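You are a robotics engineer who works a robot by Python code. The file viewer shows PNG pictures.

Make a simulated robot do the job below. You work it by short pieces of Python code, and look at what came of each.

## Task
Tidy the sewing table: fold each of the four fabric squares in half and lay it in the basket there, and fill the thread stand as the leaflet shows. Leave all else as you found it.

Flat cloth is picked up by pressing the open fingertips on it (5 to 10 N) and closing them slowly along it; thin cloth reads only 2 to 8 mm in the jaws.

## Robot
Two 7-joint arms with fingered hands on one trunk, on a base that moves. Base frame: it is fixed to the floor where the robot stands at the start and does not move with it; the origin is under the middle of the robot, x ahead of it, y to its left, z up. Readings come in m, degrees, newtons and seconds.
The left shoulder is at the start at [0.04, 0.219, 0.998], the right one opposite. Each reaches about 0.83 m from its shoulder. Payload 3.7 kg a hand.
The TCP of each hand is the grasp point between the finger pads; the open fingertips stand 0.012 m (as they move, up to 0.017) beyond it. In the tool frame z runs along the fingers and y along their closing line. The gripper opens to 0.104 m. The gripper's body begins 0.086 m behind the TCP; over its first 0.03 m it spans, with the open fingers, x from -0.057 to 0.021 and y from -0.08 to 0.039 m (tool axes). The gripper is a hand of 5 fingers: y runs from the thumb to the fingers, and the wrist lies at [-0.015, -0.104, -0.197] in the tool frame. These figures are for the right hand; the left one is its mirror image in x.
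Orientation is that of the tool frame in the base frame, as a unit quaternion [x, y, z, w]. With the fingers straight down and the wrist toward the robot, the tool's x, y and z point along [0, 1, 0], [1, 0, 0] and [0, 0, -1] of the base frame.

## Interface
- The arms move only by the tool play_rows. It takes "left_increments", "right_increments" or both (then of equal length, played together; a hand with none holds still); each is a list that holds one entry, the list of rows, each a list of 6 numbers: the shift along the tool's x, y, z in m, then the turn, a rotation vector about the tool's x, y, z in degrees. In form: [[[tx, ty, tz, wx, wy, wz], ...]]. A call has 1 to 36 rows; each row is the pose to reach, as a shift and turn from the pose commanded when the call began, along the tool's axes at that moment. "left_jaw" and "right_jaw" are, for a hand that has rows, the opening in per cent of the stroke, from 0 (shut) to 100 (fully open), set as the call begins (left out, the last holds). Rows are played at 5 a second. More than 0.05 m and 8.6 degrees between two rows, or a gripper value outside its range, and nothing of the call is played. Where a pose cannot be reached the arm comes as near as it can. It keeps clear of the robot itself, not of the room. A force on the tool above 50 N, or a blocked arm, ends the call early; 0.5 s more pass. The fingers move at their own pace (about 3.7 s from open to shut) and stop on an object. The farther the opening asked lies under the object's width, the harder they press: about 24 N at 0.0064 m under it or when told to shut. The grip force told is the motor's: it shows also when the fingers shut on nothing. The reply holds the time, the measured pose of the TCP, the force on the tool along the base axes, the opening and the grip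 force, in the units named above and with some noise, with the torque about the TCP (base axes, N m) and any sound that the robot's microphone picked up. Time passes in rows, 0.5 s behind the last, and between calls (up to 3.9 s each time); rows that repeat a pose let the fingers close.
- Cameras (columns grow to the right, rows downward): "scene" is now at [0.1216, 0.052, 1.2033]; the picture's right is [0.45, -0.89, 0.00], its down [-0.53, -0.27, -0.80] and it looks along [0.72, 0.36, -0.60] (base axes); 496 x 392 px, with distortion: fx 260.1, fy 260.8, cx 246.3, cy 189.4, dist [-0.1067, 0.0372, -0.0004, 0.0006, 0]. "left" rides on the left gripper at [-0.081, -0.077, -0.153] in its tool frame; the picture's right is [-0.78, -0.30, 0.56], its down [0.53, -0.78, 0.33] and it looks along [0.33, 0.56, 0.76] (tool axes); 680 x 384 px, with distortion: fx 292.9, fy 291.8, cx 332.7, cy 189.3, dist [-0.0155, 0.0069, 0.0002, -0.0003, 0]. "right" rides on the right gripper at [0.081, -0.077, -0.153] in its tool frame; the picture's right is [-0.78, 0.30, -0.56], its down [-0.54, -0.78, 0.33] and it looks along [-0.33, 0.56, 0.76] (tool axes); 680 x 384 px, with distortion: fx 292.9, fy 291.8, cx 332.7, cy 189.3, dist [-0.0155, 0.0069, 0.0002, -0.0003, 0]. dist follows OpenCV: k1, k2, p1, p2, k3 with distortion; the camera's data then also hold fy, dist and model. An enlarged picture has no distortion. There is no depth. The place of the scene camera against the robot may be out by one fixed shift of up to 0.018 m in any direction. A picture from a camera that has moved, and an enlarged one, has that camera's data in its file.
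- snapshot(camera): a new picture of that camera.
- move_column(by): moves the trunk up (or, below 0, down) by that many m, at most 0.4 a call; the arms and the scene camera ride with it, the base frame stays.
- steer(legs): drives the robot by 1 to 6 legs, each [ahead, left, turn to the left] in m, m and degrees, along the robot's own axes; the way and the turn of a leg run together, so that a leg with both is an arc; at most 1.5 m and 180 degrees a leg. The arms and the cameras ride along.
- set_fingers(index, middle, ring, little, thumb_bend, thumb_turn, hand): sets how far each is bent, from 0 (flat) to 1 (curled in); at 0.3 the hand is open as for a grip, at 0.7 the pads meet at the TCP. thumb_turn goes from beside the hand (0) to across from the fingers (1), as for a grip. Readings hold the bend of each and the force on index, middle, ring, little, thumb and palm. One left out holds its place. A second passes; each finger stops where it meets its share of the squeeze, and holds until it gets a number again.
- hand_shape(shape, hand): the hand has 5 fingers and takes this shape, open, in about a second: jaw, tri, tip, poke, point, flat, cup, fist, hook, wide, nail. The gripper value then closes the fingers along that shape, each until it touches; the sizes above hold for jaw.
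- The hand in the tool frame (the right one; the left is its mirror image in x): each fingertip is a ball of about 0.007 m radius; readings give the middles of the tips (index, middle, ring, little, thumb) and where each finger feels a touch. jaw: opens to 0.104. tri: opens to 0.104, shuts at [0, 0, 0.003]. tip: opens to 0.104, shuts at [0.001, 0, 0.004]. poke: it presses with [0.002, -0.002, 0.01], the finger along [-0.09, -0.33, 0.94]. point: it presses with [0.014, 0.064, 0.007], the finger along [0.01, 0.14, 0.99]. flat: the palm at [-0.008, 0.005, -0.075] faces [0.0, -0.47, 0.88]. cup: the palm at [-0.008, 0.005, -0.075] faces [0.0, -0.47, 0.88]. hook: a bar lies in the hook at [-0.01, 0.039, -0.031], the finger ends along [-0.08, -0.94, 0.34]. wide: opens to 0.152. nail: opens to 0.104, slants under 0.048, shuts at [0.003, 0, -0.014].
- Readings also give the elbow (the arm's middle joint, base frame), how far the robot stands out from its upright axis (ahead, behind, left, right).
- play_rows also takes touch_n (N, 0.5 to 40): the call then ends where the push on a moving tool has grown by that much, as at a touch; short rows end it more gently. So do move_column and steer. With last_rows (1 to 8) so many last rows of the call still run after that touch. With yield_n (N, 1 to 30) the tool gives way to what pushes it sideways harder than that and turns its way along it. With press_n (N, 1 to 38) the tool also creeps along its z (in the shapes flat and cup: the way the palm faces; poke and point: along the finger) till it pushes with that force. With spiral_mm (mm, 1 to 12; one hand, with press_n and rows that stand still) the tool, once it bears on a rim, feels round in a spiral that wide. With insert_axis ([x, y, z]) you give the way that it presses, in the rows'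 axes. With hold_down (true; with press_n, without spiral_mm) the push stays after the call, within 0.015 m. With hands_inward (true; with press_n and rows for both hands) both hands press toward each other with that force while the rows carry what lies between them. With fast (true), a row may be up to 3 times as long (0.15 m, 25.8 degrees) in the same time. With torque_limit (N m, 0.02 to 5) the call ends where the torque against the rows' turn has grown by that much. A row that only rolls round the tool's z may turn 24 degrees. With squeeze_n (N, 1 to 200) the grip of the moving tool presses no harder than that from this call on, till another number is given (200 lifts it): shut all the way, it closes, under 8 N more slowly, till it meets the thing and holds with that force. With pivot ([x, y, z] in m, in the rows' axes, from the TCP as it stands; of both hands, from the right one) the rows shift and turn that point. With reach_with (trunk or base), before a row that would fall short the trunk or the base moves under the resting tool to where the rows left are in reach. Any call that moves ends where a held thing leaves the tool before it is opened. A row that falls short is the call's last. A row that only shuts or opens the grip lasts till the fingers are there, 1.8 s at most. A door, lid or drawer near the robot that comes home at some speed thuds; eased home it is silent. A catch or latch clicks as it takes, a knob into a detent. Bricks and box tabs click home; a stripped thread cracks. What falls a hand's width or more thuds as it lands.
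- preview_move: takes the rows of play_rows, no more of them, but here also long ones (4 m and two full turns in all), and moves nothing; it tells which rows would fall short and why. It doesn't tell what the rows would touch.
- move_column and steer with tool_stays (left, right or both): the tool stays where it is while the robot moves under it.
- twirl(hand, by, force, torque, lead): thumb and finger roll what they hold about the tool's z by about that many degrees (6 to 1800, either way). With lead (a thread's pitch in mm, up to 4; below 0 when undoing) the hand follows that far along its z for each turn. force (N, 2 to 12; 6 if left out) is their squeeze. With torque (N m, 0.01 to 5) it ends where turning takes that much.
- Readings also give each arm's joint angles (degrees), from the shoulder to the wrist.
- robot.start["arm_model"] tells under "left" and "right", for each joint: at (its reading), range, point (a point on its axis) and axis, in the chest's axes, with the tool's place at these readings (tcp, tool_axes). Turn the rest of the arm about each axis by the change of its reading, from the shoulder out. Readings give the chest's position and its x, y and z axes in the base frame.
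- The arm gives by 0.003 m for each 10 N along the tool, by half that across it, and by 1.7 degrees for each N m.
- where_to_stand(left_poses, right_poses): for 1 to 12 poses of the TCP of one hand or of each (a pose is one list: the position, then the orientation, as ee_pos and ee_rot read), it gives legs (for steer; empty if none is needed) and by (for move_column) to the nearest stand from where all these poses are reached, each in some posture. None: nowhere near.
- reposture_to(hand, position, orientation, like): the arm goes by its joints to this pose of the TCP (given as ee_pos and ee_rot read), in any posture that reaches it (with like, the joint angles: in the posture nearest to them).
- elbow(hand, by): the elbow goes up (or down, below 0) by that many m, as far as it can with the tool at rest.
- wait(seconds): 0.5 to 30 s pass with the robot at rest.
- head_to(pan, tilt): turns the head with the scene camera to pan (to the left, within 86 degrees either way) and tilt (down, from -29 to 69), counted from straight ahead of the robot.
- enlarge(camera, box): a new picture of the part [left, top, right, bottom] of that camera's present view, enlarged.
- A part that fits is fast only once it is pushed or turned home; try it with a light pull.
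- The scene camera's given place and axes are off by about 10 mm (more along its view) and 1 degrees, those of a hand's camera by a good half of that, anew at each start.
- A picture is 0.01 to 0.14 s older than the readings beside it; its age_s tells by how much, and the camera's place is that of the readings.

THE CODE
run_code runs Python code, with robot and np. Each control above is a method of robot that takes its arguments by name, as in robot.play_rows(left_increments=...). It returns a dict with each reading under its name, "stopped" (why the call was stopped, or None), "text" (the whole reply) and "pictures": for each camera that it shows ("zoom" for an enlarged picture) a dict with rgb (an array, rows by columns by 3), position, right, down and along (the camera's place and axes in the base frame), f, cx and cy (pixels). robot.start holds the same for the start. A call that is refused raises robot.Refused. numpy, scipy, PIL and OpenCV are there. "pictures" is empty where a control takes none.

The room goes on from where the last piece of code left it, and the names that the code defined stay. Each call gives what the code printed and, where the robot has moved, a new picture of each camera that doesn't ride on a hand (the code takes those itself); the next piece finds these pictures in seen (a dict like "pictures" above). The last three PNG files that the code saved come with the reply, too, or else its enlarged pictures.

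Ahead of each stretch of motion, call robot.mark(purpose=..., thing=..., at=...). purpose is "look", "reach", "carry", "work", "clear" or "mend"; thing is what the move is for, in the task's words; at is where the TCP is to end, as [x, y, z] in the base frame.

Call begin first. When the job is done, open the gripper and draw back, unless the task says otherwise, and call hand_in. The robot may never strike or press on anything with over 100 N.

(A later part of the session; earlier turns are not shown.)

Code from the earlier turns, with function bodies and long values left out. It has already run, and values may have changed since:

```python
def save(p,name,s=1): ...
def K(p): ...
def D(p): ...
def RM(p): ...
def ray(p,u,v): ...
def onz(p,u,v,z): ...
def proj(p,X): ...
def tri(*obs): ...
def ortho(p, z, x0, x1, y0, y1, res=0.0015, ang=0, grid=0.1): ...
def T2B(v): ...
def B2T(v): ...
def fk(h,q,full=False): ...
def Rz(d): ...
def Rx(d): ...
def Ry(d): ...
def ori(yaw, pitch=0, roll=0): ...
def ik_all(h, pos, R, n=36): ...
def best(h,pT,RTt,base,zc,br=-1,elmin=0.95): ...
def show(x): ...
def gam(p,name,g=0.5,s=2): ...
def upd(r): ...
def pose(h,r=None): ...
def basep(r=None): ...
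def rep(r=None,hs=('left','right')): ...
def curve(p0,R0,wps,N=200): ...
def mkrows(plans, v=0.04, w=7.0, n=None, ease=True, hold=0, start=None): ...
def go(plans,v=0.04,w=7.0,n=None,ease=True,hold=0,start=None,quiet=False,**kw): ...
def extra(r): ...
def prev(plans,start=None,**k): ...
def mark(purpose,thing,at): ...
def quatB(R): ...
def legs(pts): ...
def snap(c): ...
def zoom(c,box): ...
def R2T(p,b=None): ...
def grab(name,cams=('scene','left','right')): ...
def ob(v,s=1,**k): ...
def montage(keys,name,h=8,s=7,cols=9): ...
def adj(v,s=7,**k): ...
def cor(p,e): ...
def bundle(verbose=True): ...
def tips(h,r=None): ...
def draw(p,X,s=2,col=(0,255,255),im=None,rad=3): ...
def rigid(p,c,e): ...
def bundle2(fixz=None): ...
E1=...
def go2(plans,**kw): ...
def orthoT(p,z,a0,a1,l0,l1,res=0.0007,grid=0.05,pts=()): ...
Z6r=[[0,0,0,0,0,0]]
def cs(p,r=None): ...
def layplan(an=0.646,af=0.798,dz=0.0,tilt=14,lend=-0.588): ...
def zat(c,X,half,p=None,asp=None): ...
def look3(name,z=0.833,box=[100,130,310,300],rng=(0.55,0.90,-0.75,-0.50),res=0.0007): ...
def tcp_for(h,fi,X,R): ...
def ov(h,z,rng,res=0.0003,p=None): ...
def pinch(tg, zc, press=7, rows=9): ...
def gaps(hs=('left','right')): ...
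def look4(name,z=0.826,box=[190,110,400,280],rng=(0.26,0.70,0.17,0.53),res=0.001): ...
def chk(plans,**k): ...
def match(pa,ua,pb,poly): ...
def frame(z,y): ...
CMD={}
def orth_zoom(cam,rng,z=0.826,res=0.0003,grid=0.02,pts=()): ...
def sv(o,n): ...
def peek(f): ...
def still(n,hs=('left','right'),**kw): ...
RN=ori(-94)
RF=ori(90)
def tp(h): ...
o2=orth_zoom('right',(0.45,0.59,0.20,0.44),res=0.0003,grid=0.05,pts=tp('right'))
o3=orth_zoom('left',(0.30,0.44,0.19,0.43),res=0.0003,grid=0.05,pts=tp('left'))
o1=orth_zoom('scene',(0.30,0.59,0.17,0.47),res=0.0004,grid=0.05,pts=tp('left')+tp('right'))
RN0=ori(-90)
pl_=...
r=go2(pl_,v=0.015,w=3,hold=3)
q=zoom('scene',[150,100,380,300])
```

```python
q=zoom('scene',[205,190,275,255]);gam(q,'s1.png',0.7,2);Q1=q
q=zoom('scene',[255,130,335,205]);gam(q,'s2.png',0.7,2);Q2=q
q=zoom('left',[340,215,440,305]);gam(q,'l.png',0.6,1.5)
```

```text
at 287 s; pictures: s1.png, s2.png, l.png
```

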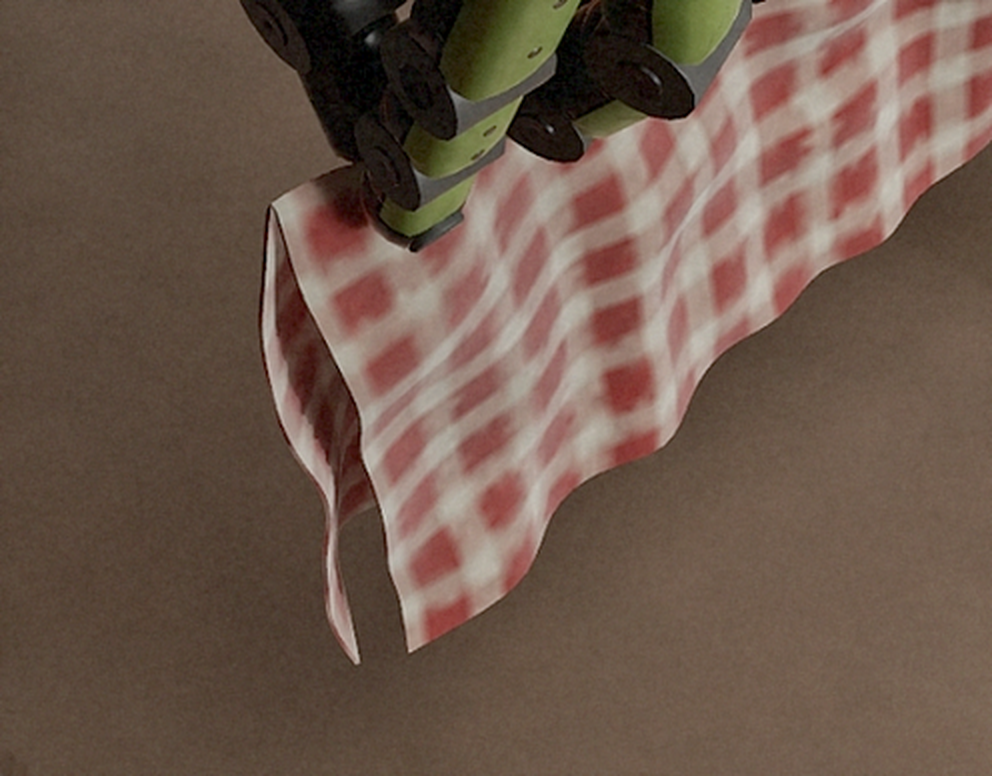

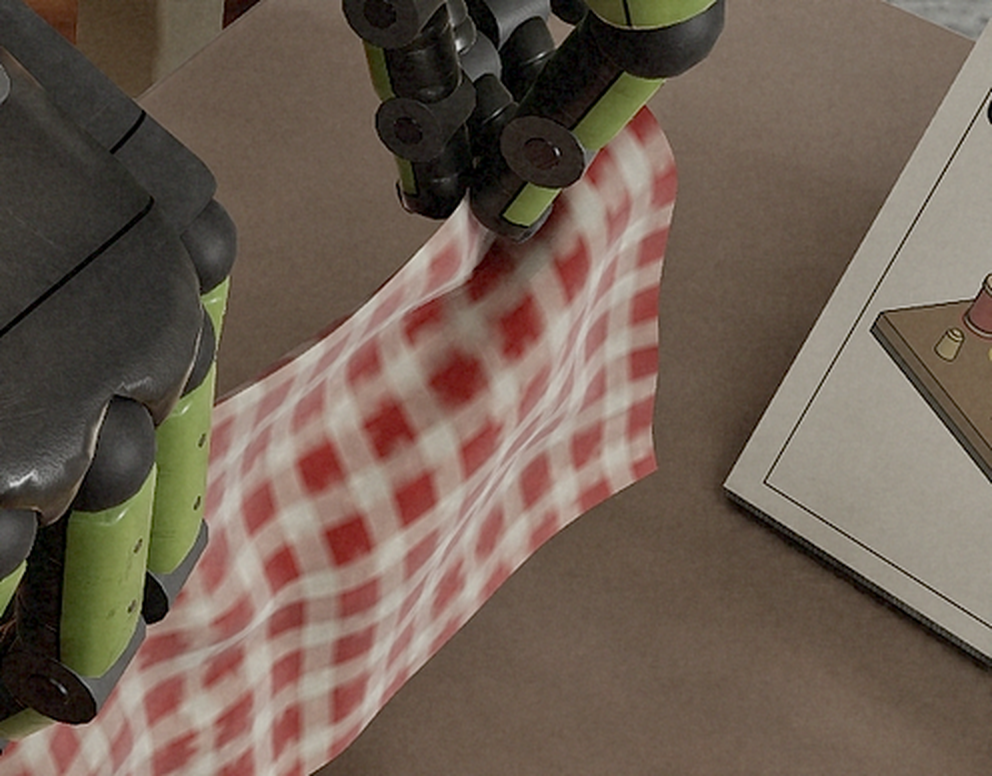

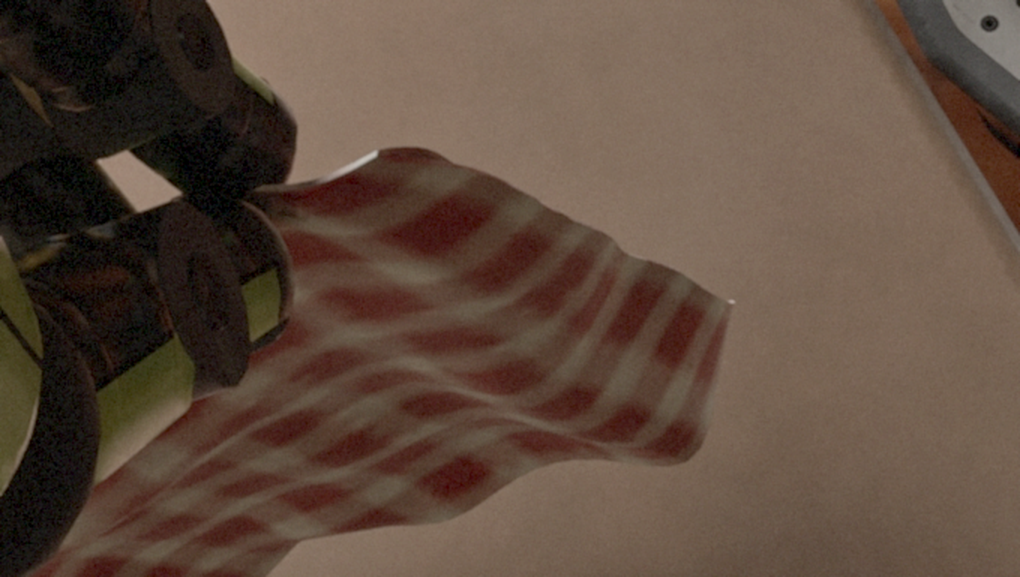

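```python
def rel(off,hd,b=None):
    # offset given for heading hd, expressed at the present base
    b=basep() if b is None else b
    d=np.radians(b[2]-hd);c,s=np.cos(d),np.sin(d)
    return np.array([b[0]+c*off[0]-s*off[1],b[1]+s*off[0]+c*off[1],off[2]]),b[2]-hd
pL,dy=rel((0.30,0.30,1.04),45);pR,_=rel((0.478,0.30,1.04),45)
print(pL,pR,dy)
pl_={'left':[(pL,ori(-90+dy))],'right':[(pR,ori(90+dy))]}
chk(pl_)
mark('carry','red fabric square',[0.623,-0.70,1.04])
r=go2(pl_,v=0.015,w=2)
r=robot.steer(legs=legs([(-0.03,-0.80,45),(0.17,-1.02,45)]));upd(r);CMD={};rep(r);gaps()
```

```text
[0.3851 0.3227 1.04  ] [0.5624 0.3072 1.04  ] -5.0
t 288.5 stopped None base [ 0.0601  0.05   40.    ] chest 1.1972
  left [0.3847 0.3221 1.0403] zax [-0.002 -0.004 -1.   ] yaw -95.0 F [ 1.5 -0.2 -0.4] w 0.0 ff [0.0, 0.0, 0.0, 0.0, 0.1, 0.0] q [101  20 -99  81 138 -78 -80]
  right [0.5627 0.3071 1.0365] zax [-0.005 -0.002 -1.   ] yaw 84.9 F [-1.3  0.7  0.1] w 0.0 ff [0.0, 0.0, 0.0, 0.0, 0.1, 0.0] q [ 111   41 -113   94  102  -44    6]
   > left joints allow a turn about the tool's z of: [100.0, -80.0]
   > right joints allow a turn about the tool's z of: [180.0, -100.0]
t 295.5 stopped None base [ 0.1843 -1.0066 44.1   ] chest 1.1974
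  left [ 0.4903 -0.7132  1.0404] zax [-0.004 -0.003 -1.   ] yaw -90.8 F [ 1.4  0.  -0.4] w 0.0 ff [0.0, 0.0, 0.0, 0.0, 0.0, 0.0] q [101  20 -99  81 138 -78 -80]
  right [ 0.6684 -0.7155  1.0361] zax [-0.005 -0.002 -1.   ] yaw 89.2 F [-1.1  0.6  0.2] w 0.0 ff [0.1, 0.0, 0.0, 0.0, 0.0, 0.0] q [ 111   41 -113   94  102  -44    6]
left gaps [0.0131 0.016 ] [[-0.0075, 0.001, 0.0041], [0.013, -0.0027, 0.0021], [-0.0011, -0.0102, 0.0016]] [0.0, 0.0, 0.0, 0.0, 0.0, 0.0]
right gaps [0.0145 0.0152] [[0.0069, 0.0013, 0.0037], [-0.0104, -0.0026, 0.0029], [0.0015, -0.012, 0.0014]] [0.1, 0.0, 0.0, 0.0, 0.0, 0.0]
at 296 s; pictures: scene
```

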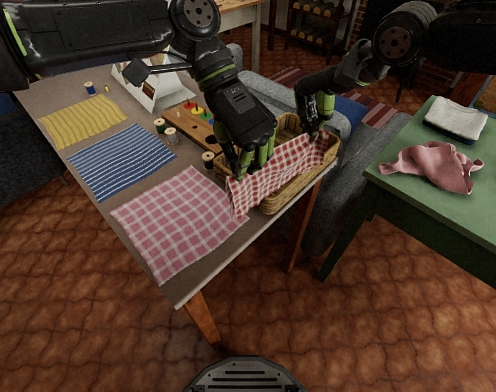

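```python
lp=layplan(an=0.623,af=0.801)
for h in lp:
    for p,R in lp[h]: print(h,np.round(p,3),np.round(R[:,2],2))
r=robot.steer(legs=legs([(0.32,-1.0,45)]));upd(r);CMD={};rep(r)
r=robot.steer(legs=legs([(0.45,-1.0,45)]),tool_stays='both');upd(r);CMD={};rep(r);gaps()
look3('b1')
```

```text
left [ 0.623 -0.69   0.975] [ 0.  0. -1.]
left [ 0.623 -0.68   0.938] [ 0.  0. -1.]
left [ 0.623 -0.652  0.912] [ 0.   -0.05 -1.  ]
left [ 0.623 -0.618  0.888] [ 0.   -0.16 -0.99]
left [ 0.623 -0.588  0.868] [ 0.   -0.24 -0.97]
right [ 0.801 -0.69   0.975] [ 0.  0. -1.]
right [ 0.801 -0.68   0.938] [ 0.  0. -1.]
right [ 0.801 -0.652  0.912] [-0.   -0.05 -1.  ]
right [ 0.801 -0.618  0.888] [-0.   -0.16 -0.99]
right [ 0.801 -0.588  0.868] [-0.   -0.24 -0.97]
t 298.2 stopped None base [ 0.3174 -1.0048 45.1   ] chest 1.1973
  left [ 0.6209 -0.702   1.0404] zax [-0.004 -0.003 -1.   ] yaw -89.8 F [ 1.1 -0.  -0.1] w 0.0 ff [0.0, 0.1, 0.0, 0.0, 0.0, 0.0] q [101  20 -99  81 138 -78 -80]
  right [ 0.7988 -0.7007  1.0357] zax [-0.006 -0.004 -1.   ] yaw 90.2 F [-1.1  0.4  0.3] w 0.0 ff [0.1, 0.0, 0.0, 0.0, 0.1, 0.0] q [ 111   41 -113   94  102  -44    6]
t 301.8 stopped None base [ 0.4557 -0.9988 45.2   ] chest 1.1979
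  left [ 0.6181 -0.7005  1.0404] zax [-0.001 -0.002 -1.   ] yaw -89.7 F [ 1.1  0.1 -0.4] w 0.0 ff [0.0, 0.0, 0.0, 0.0, 0.1, 0.0] q [ 104   43 -100  112  135  -73  -74]
  right [ 0.7956 -0.6989  1.037 ] zax [-0.006 -0.004 -1.   ] yaw 90.3 F [-1.   0.1  0.5] w 0.0 ff [0.0, 0.0, 0.1, 0.0, 0.1, 0.0] q [ 117   34 -115  115   82  -42   42]
left gaps [0.0131 0.016 ] [[-0.0075, 0.001, 0.0041], [0.013, -0.0027, 0.0021], [-0.0011, -0.0102, 0.0016]] [0.0, 0.0, 0.0, 0.0, 0.1, 0.0]
right gaps [0.0145 0.0152] [[0.0069, 0.0013, 0.0037], [-0.0104, -0.0026, 0.0029], [0.0015, -0.012, 0.0014]] [0.0, 0.0, 0.1, 0.0, 0.1, 0.0]
at 302 s; pictures: scene, s.png, o.png
```

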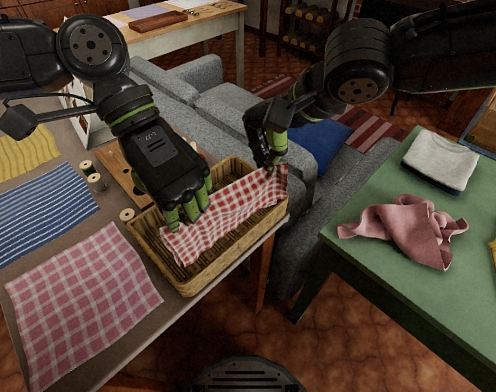

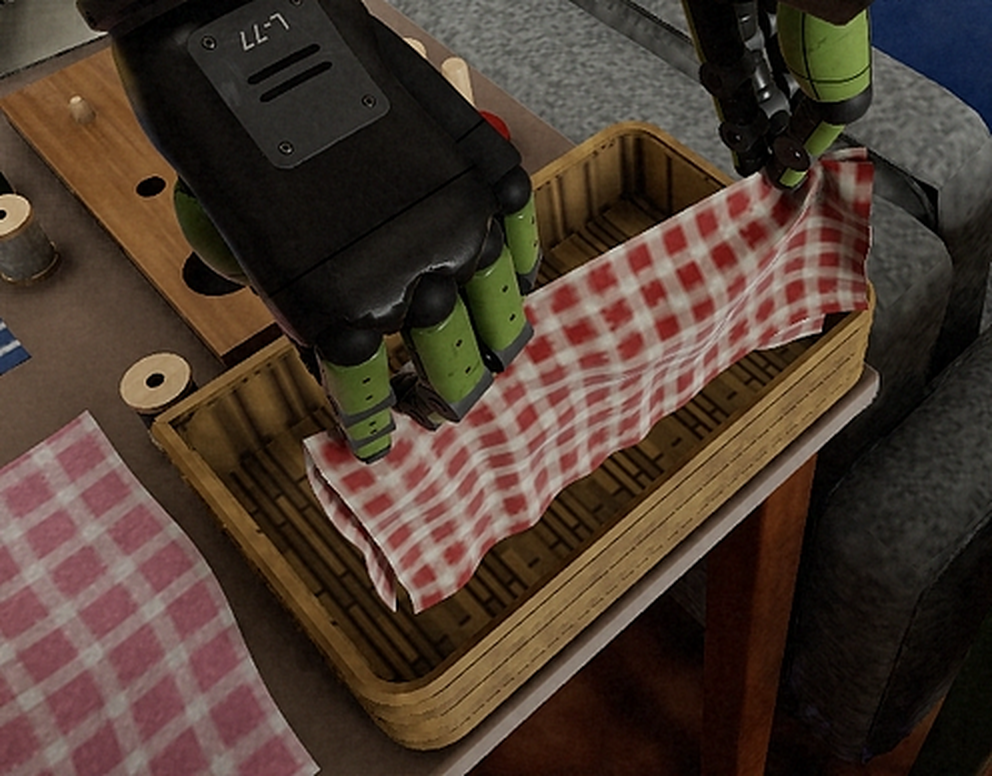

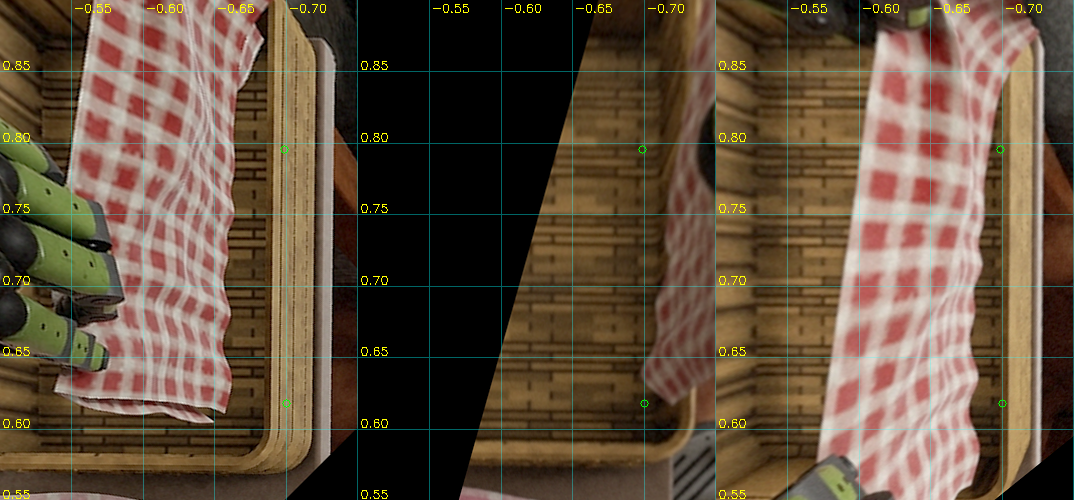

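```python
G=grab('hang1')
qs=zoom('scene',[140,140,310,290]);gam(qs,'s.png',0.7,2)
pr=snap('right');pl=snap('left')
gam(pr,'r.png',0.6,2);gam(pl,'l.png',0.6,2)
```

```text
at 302 s; pictures: s.png, r.png, l.png
```

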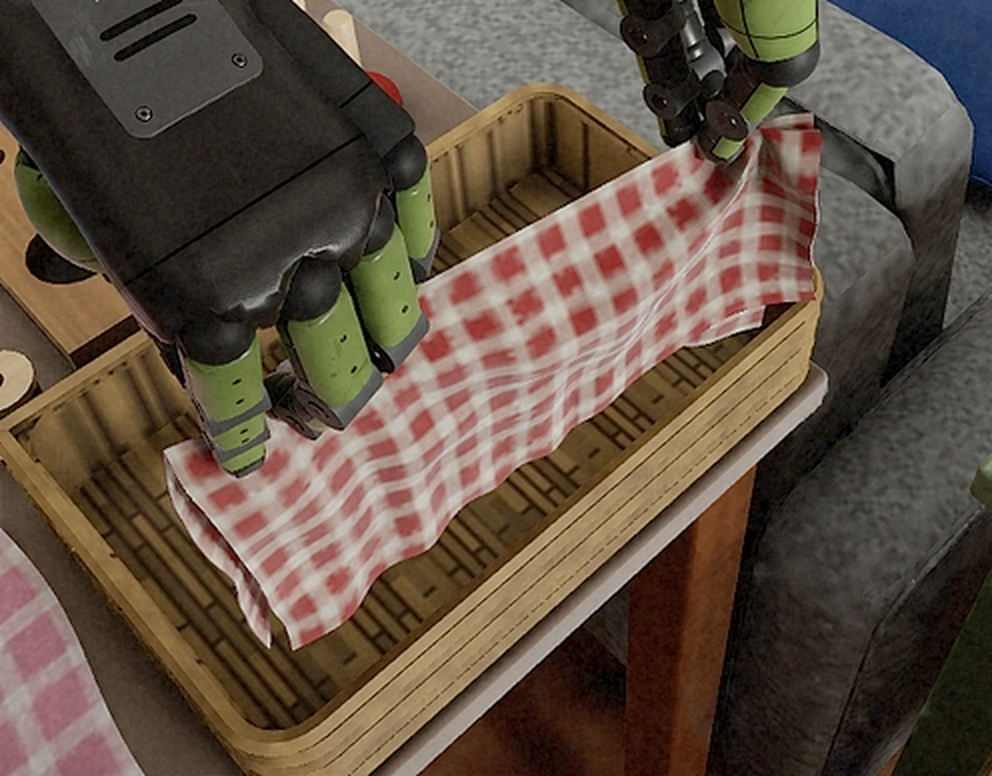

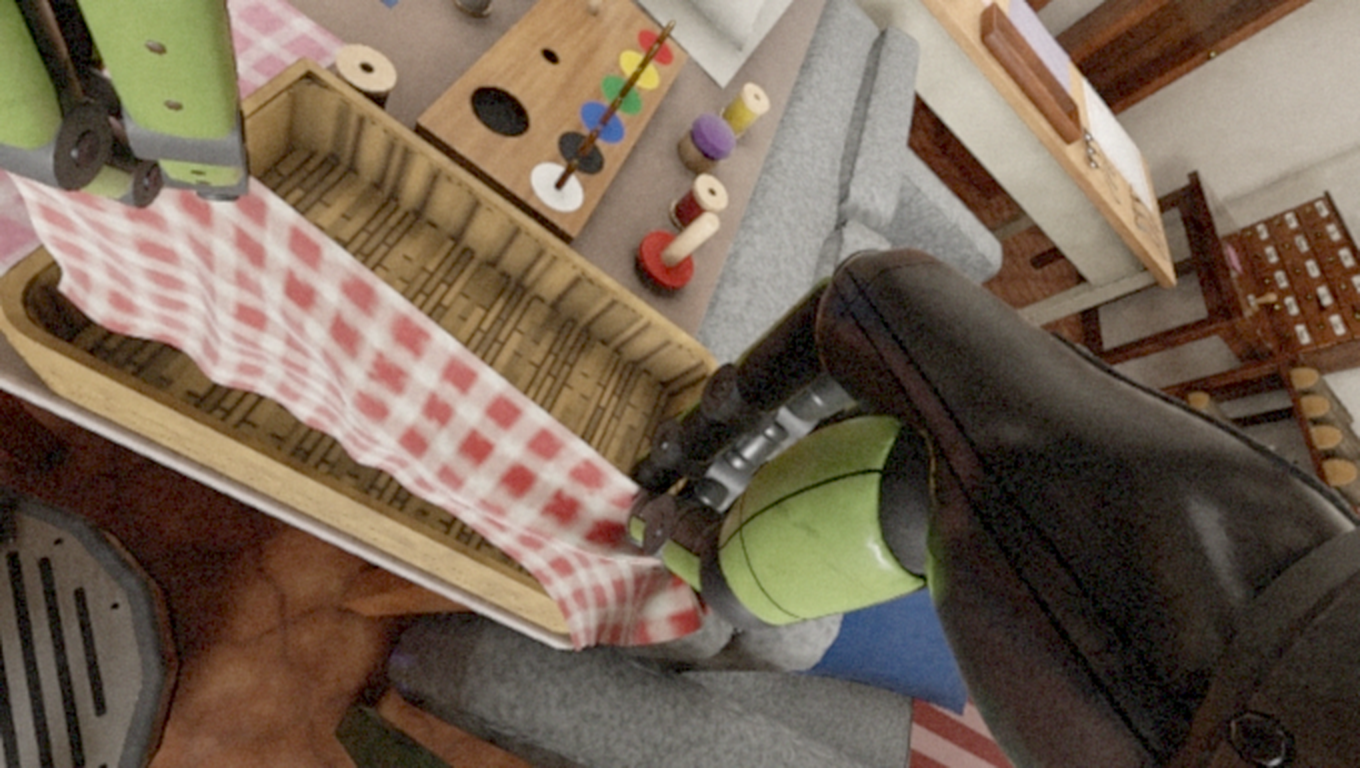

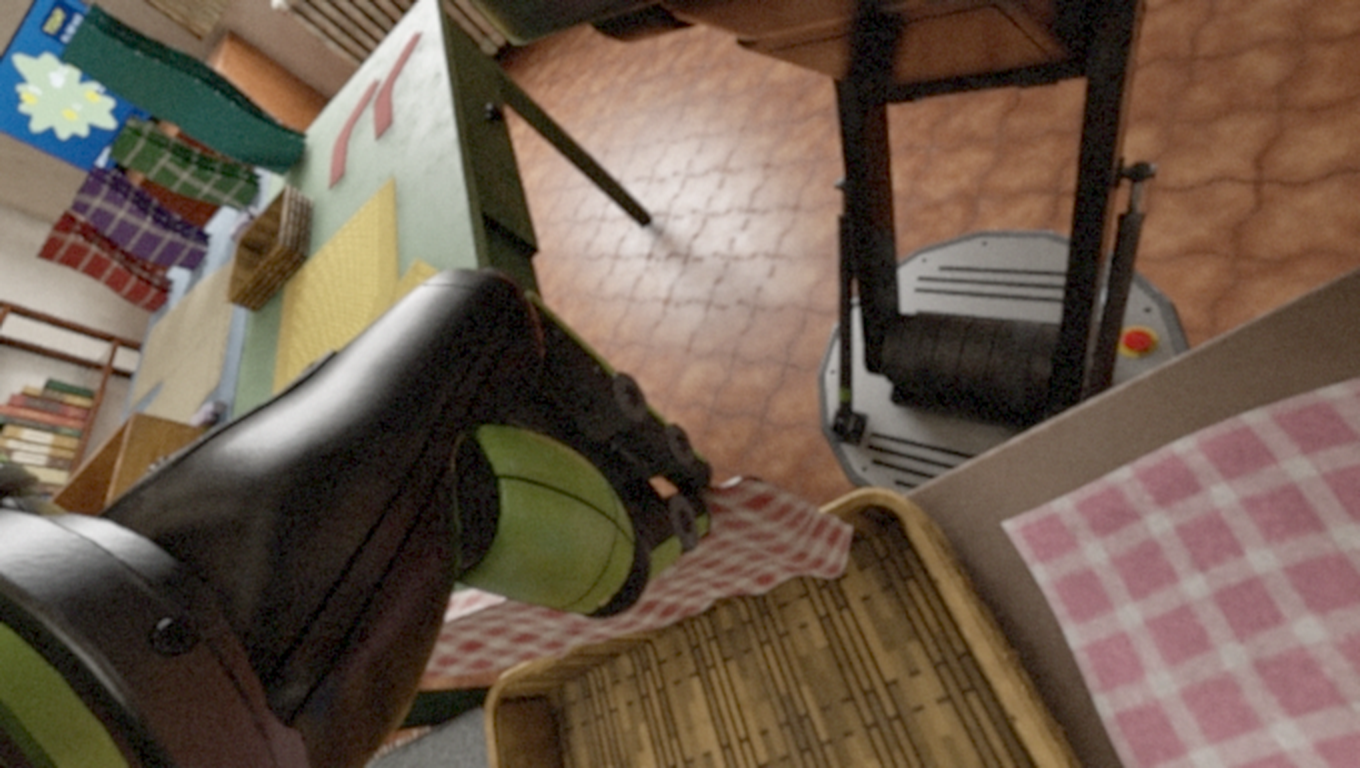

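```python
cq=cs(qs);cr=cor(pr,E1['r']);cl=cor(pl,E1['l'])
def T3(*obs):
    X,e=tri(*obs);return np.round(B2T(X),4),e
print('far R',T3((cq,815/2,299/2),(cr,577/2,650/2)))
print('near R',T3((cq,293/2,650/2),(cr,60/2,290/2)))
print('near L',T3((cq,269/2,648/2),(cl,851/2,527/2)))
print('far top',T3((cq,818/2,130/2),(cr,702/2,625/2)))
for z in (0.905,0.915,0.925):print(z,B2T(onz(cq,762/2,325/2,z)))
```

```text
far R (array([ 0.8246, -0.7412,  0.9494]), [0.001, 0.001])
near R (array([ 0.6005, -0.7013,  0.922 ]), [0.0015, 0.0015])
near L (array([ 0.5963, -0.6935,  0.923 ]), [0.0016, 0.0016])
far top (array([ 0.8143, -0.7356,  1.0444]), [0.0008, 0.0008])
0.905 [ 0.8277 -0.7156  0.905 ]
0.915 [ 0.8214 -0.7198  0.915 ]
0.925 [ 0.8151 -0.724   0.925 ]
at 302 s; pictures: none, as the robot has not moved
```

```python
def lay2(an,af,pts):
    # pts: (l,z,tilt)
    return {'left':[(np.array([an,l,z]),ori(-90,t)) for l,z,t in pts],'right':[(np.array([af,l,z]),ori(90,-t)) for l,z,t in pts]}
t_=lay2(0.623,0.801,[(-0.58,0.868,14)]);print(t_['left'][0][1][:,2],t_['right'][0][1][:,2])
A=lay2(0.623,0.801,[(-0.668,1.0,0),(-0.666,0.962,0)])
chk(A)
mark('carry','red fabric square',[0.623,-0.578,0.868])
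r=go2(A,v=0.012,w=3)
qs=zoom('scene',[140,140,310,290]);gam(qs,'s.png',0.7,2)
pr=snap('right');gam(pr,'r.png',0.6,2)
```

```text
[ 0.     -0.2419 -0.9703] [-0.     -0.2419 -0.9703]
t 304.7 stopped None base [ 0.4556 -0.9988 45.2   ] chest 1.198
  left [ 0.6234 -0.6653  0.9619] zax [ 0.    -0.004 -1.   ] yaw -89.8 F [ 2.   0.  -0.4] w 0.0 ff [0.0, 0.0, 0.0, 0.0, 0.0, 0.1] q [  95   43 -104  106  128  -71  -83]
  right [ 0.8005 -0.6662  0.9618] zax [-0.002  0.001 -1.   ] yaw 90.4 F [-2.   0.2  0.4] w 0.0 ff [0.0, 0.0, 0.0, 0.0, 0.0, 0.0] q [ 107   28 -118  108   70  -37   48]
   > left joints allow a turn about the tool's z of: [130.0, -200.0]
   > right joints allow a turn about the tool's z of: [150.0, -10.0]
at 305 s; pictures: scene, s.png, r.png
```

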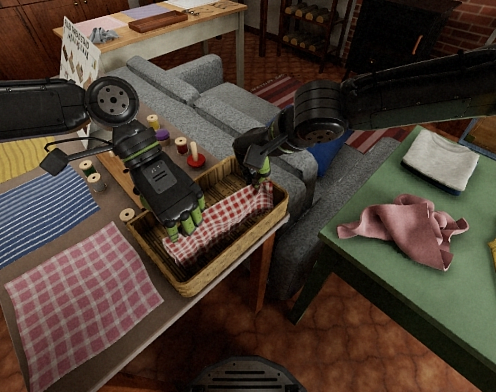

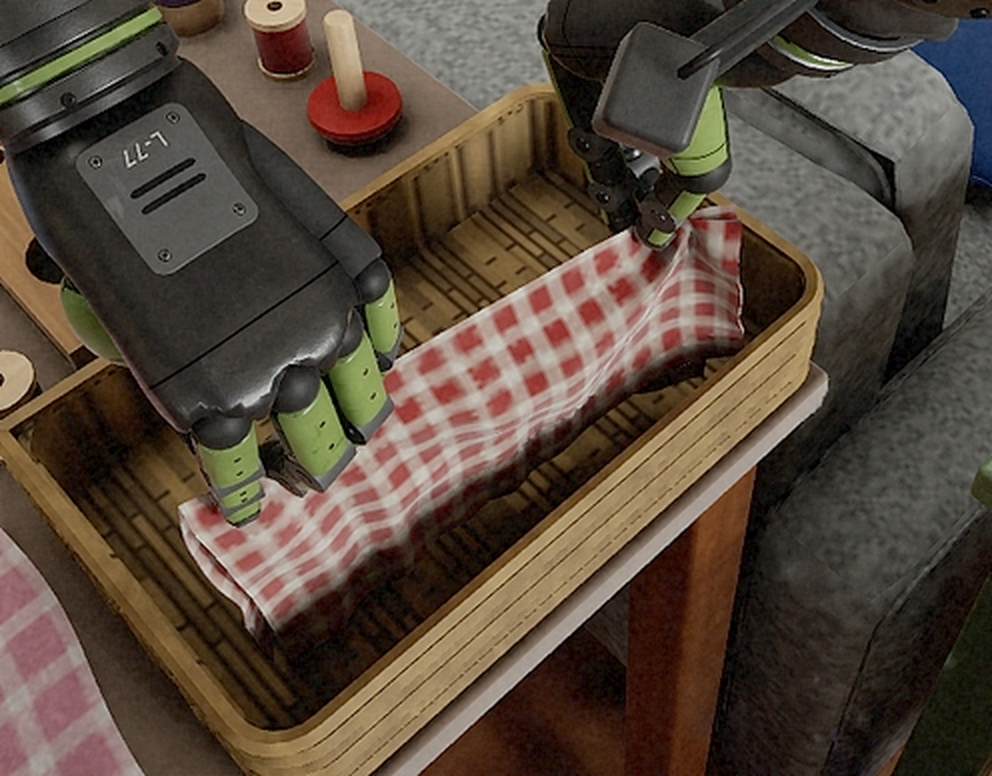

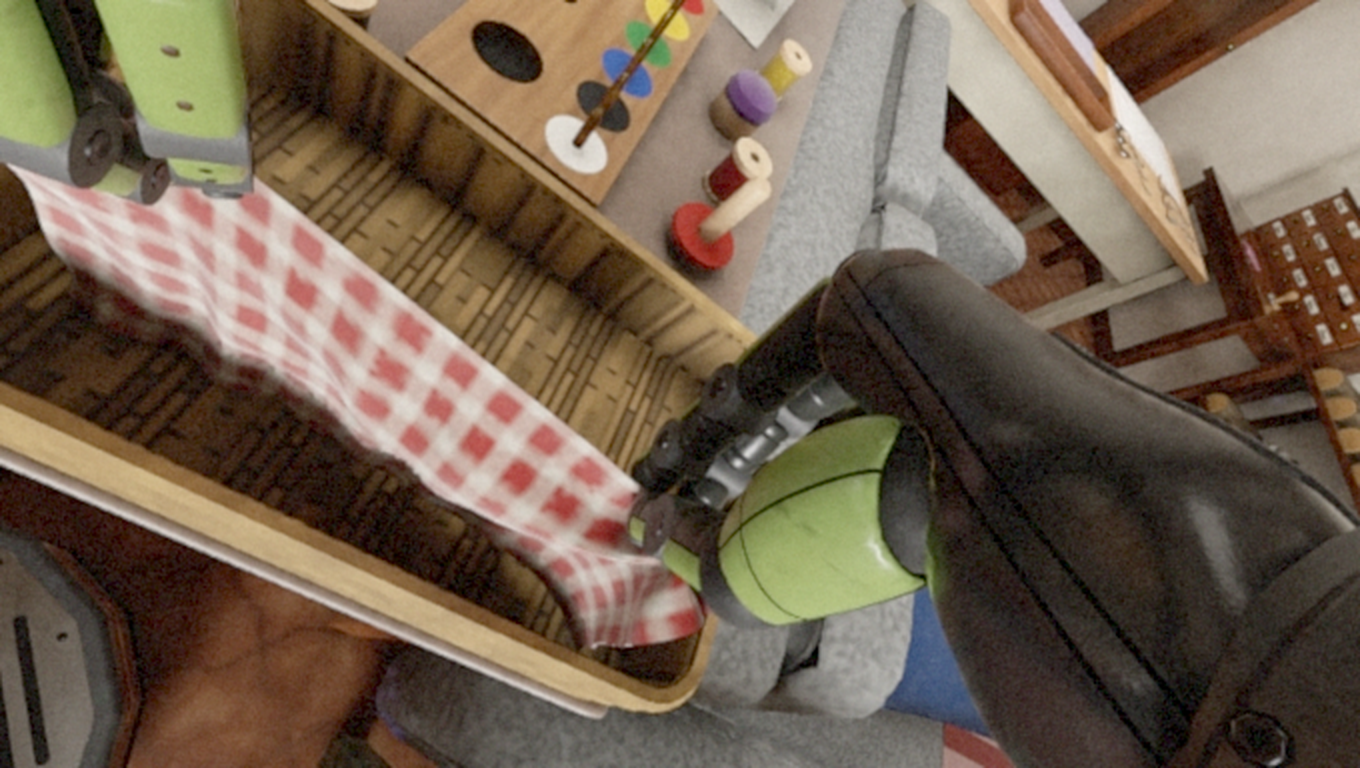

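```python
A=lay2(0.6235,0.8005,[(-0.660,0.938,0),(-0.636,0.912,3),(-0.606,0.888,9),(-0.579,0.868,14)])
chk(A)
r=go2(A,v=0.015,w=3,touch_n=10)
gaps()
qs=zoom('scene',[110,130,300,290]);gam(qs,'s.png',0.6,2)
pr=snap('right');gam(pr,'r.png',0.6,2)
pl=snap('left');gam(pl,'l.png',0.6,2)
```

```text
t 311.9 stopped None base [ 0.4556 -0.9988 45.2   ] chest 1.1987
  left [ 0.6254 -0.5789  0.8678] zax [ 0.006 -0.24  -0.971] yaw -89.9 F [ 1.6  0.1 -0.6] w 0.0 ff [0.0, 0.0, 0.0, 0.0, 0.1, 0.0] q [  78   39 -102   72  137  -84 -114]
  right [ 0.8015 -0.5794  0.8675] zax [-0.003 -0.238 -0.971] yaw 89.8 F [-1.5  0.9 -0.3] w 0.0 ff [0.0, 0.1, 0.1, 0.0, 0.0, 0.0] q [  91    5 -116   68   93  -45   21]
   > left joints allow a turn about the tool's z of: [80.0, -80.0]
   > right joints allow a turn about the tool's z of: [90.0, -50.0]
left gaps [0.0132 0.0136] [[-0.0075, 0.001, 0.0041], [0.0117, -0.003, 0.0026], [-0.0001, -0.0098, 0.0023]] [0.0, 0.0, 0.0, 0.0, 0.1, 0.0]
right gaps [0.0145 0.0152] [[0.0069, 0.0013, 0.0037], [-0.0104, -0.0026, 0.0029], [0.0015, -0.012, 0.0014]] [0.0, 0.1, 0.1, 0.0, 0.0, 0.0]
at 312 s; pictures: scene, s.png, r.png, l.png
```

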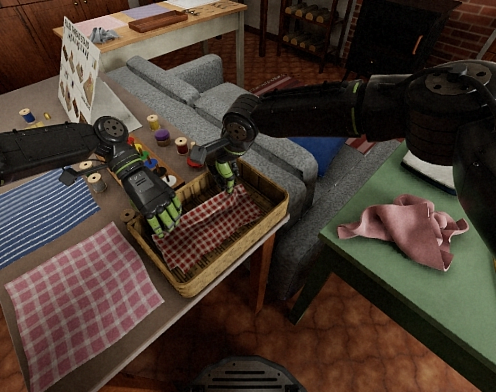

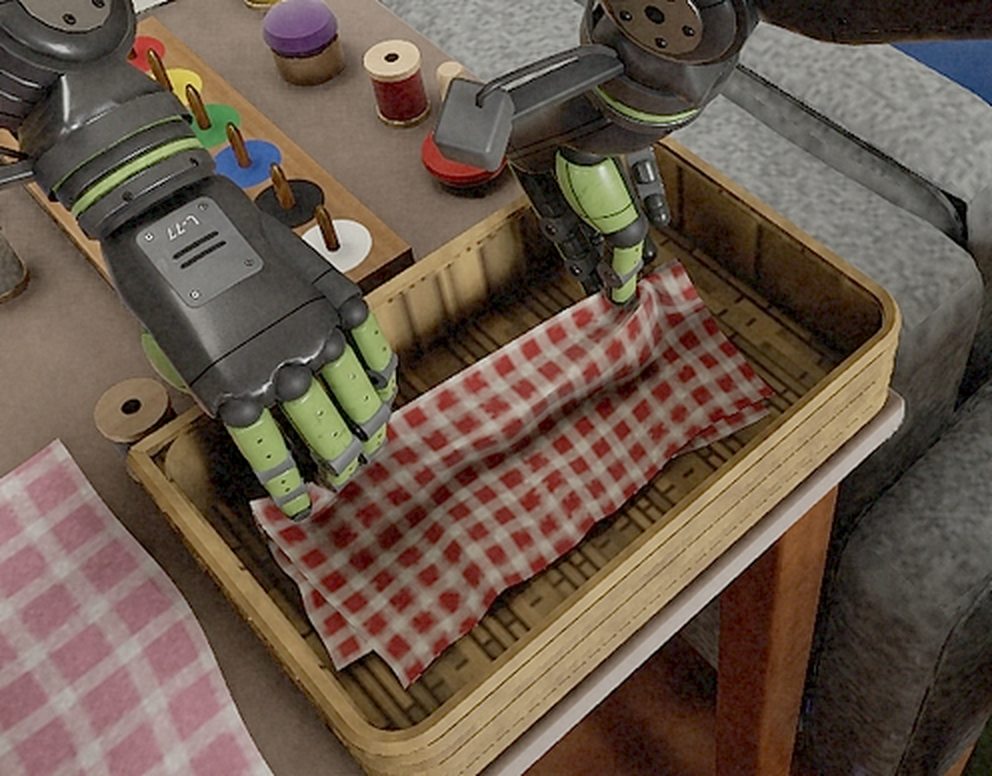

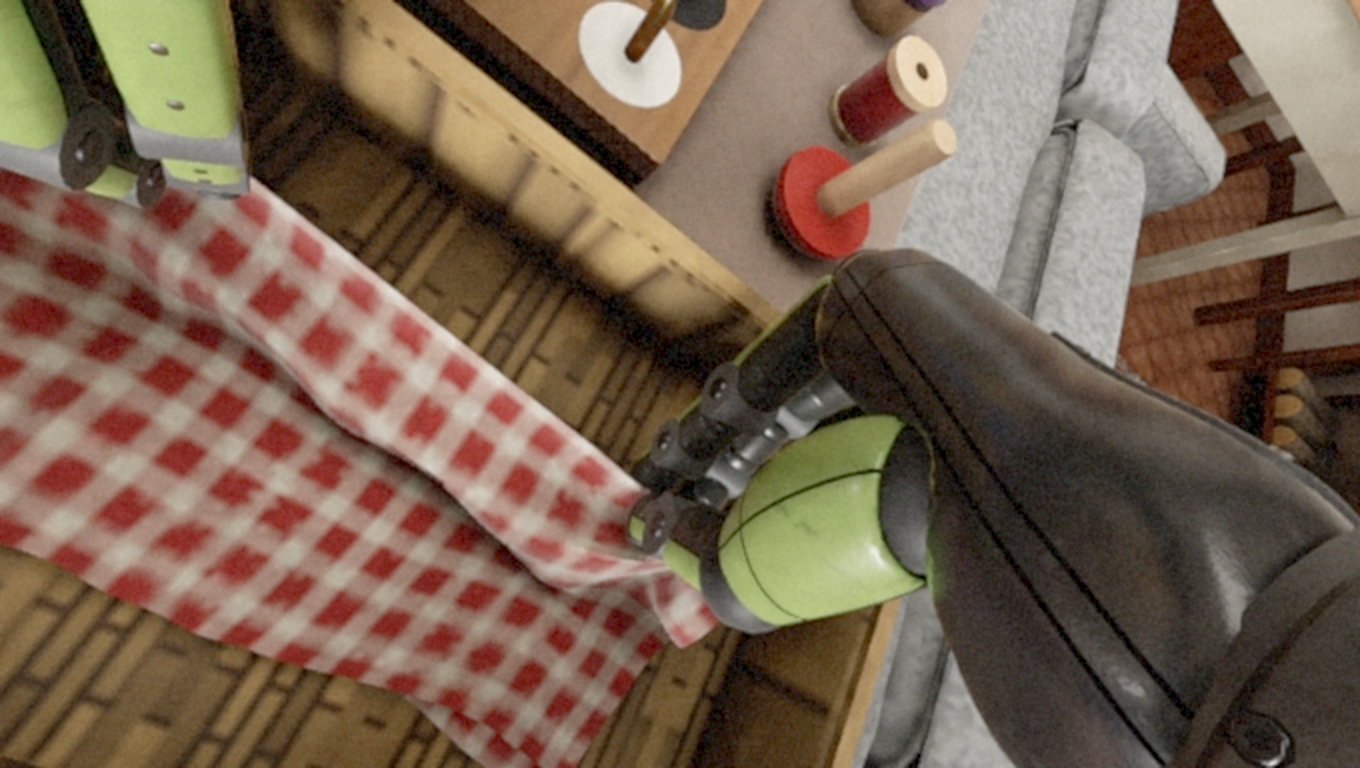

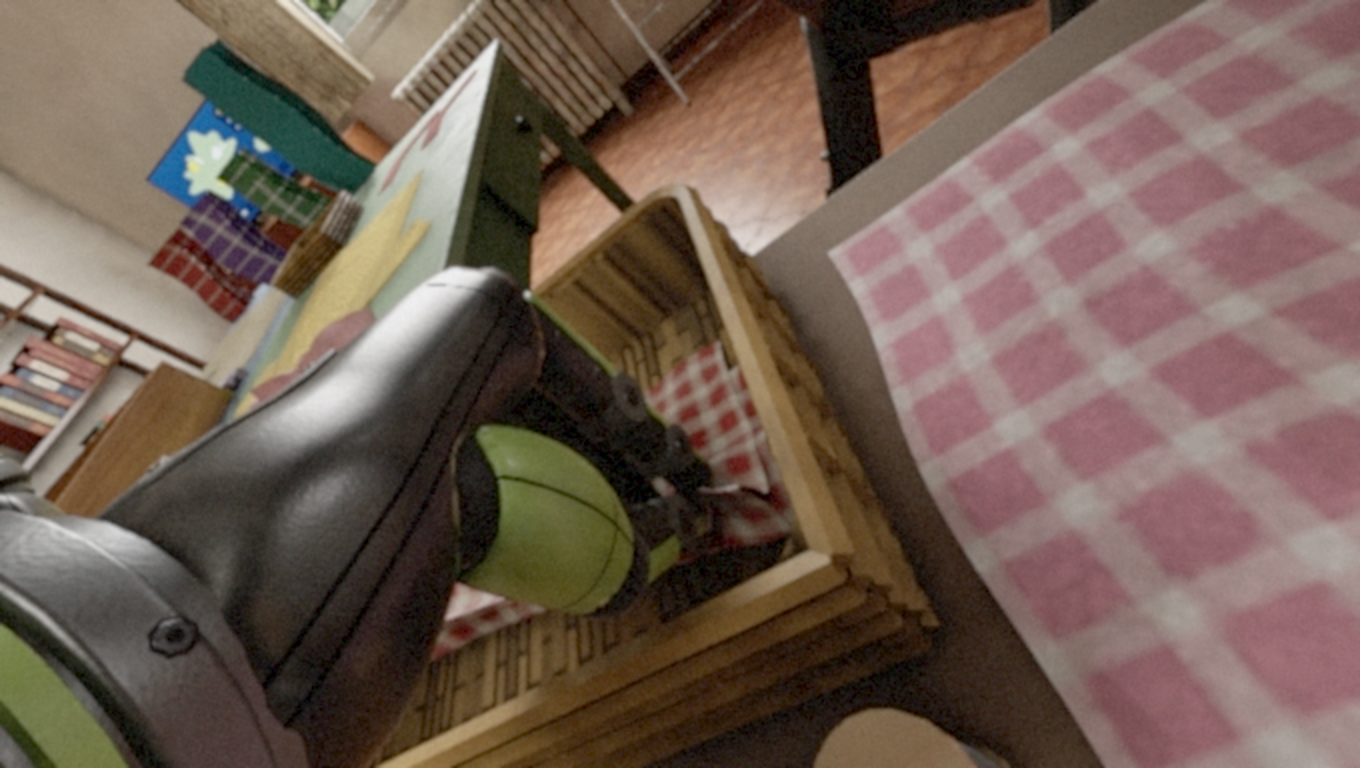

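```python
cq=cs(qs)
for n,(u,v) in dict(nearU=(408,687),nearL=(338,668),farU=(777,397),farL=(767,415)).items(): print(n,B2T(onz(cq,u/2,v/2,0.834)))
for h in ('left','right'):
    print(h,np.round([B2T(x) for x in tips(h)],4).tolist())
look3('b2')
```

```text
nearU [ 0.6024 -0.6686  0.834 ]
nearL [ 0.5859 -0.64    0.834 ]
farU [ 0.8275 -0.6789  0.834 ]
farL [ 0.8158 -0.6828  0.834 ]
left [[0.6179, -0.5809, 0.864], [0.6371, -0.5766, 0.8646], [0.6538, -0.5791, 0.8679], [0.6683, -0.5781, 0.8808], [0.6253, -0.57, 0.8632]]
right [[0.7946, -0.579, 0.8636], [0.8118, -0.5827, 0.8653], [0.83, -0.5805, 0.867], [0.8444, -0.5746, 0.8785], [0.7999, -0.5914, 0.869]]
at 312 s; pictures: s.png, o.png
```

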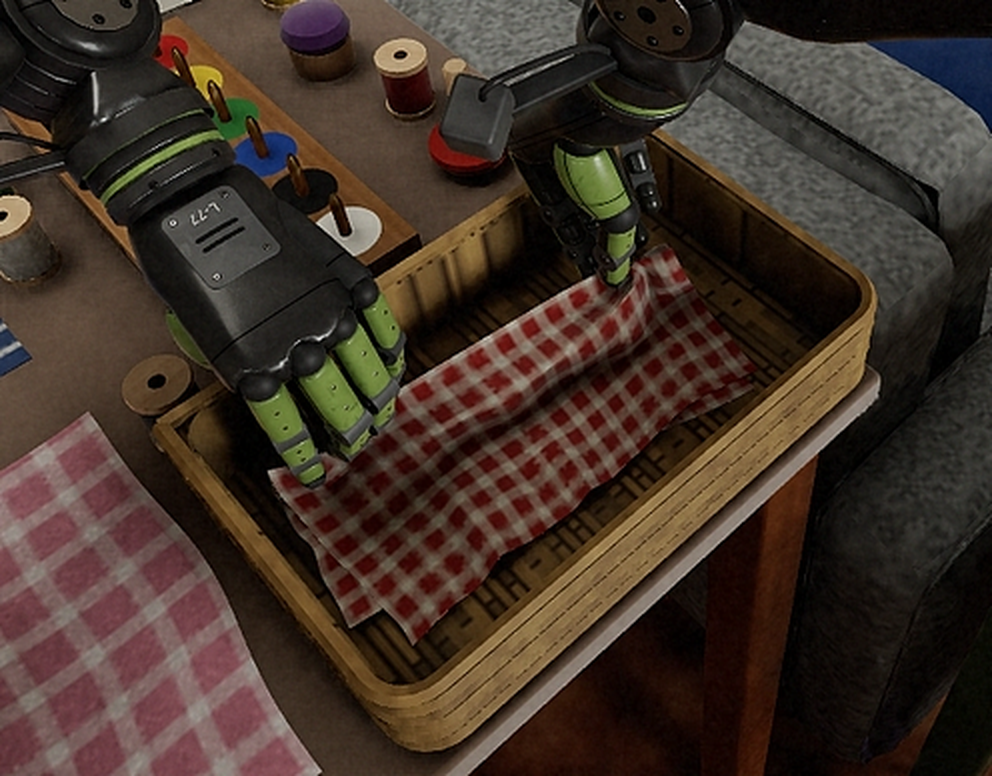

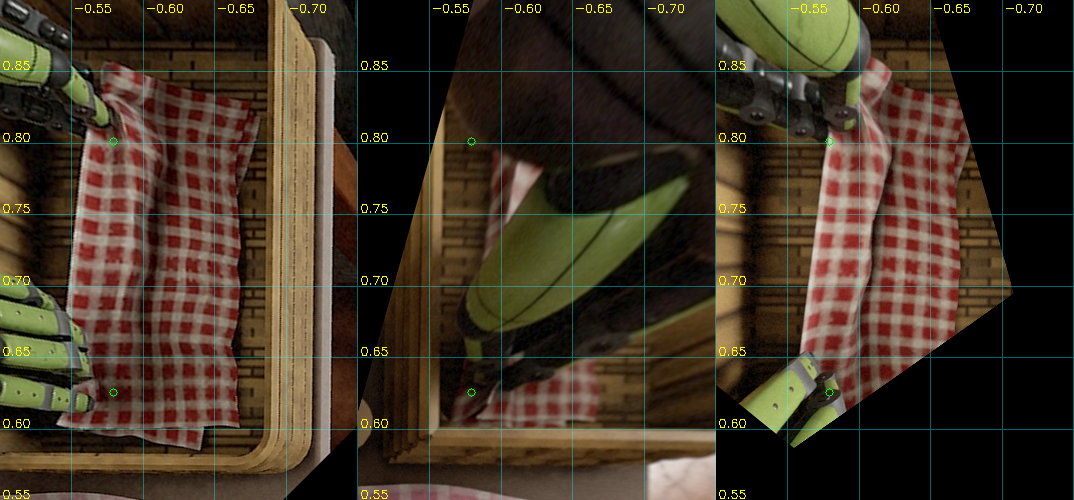

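```python
q=zoom('scene',[145,218,205,275]);gam(q,'s.png',0.55,2)
q=zoom('left',[310,160,420,300]);gam(q,'l.png',0.5,2)
q=zoom('scene',[215,170,275,225]);gam(q,'s2.png',0.55,2)
```

```text
at 312 s; pictures: s.png, l.png, s2.png
```

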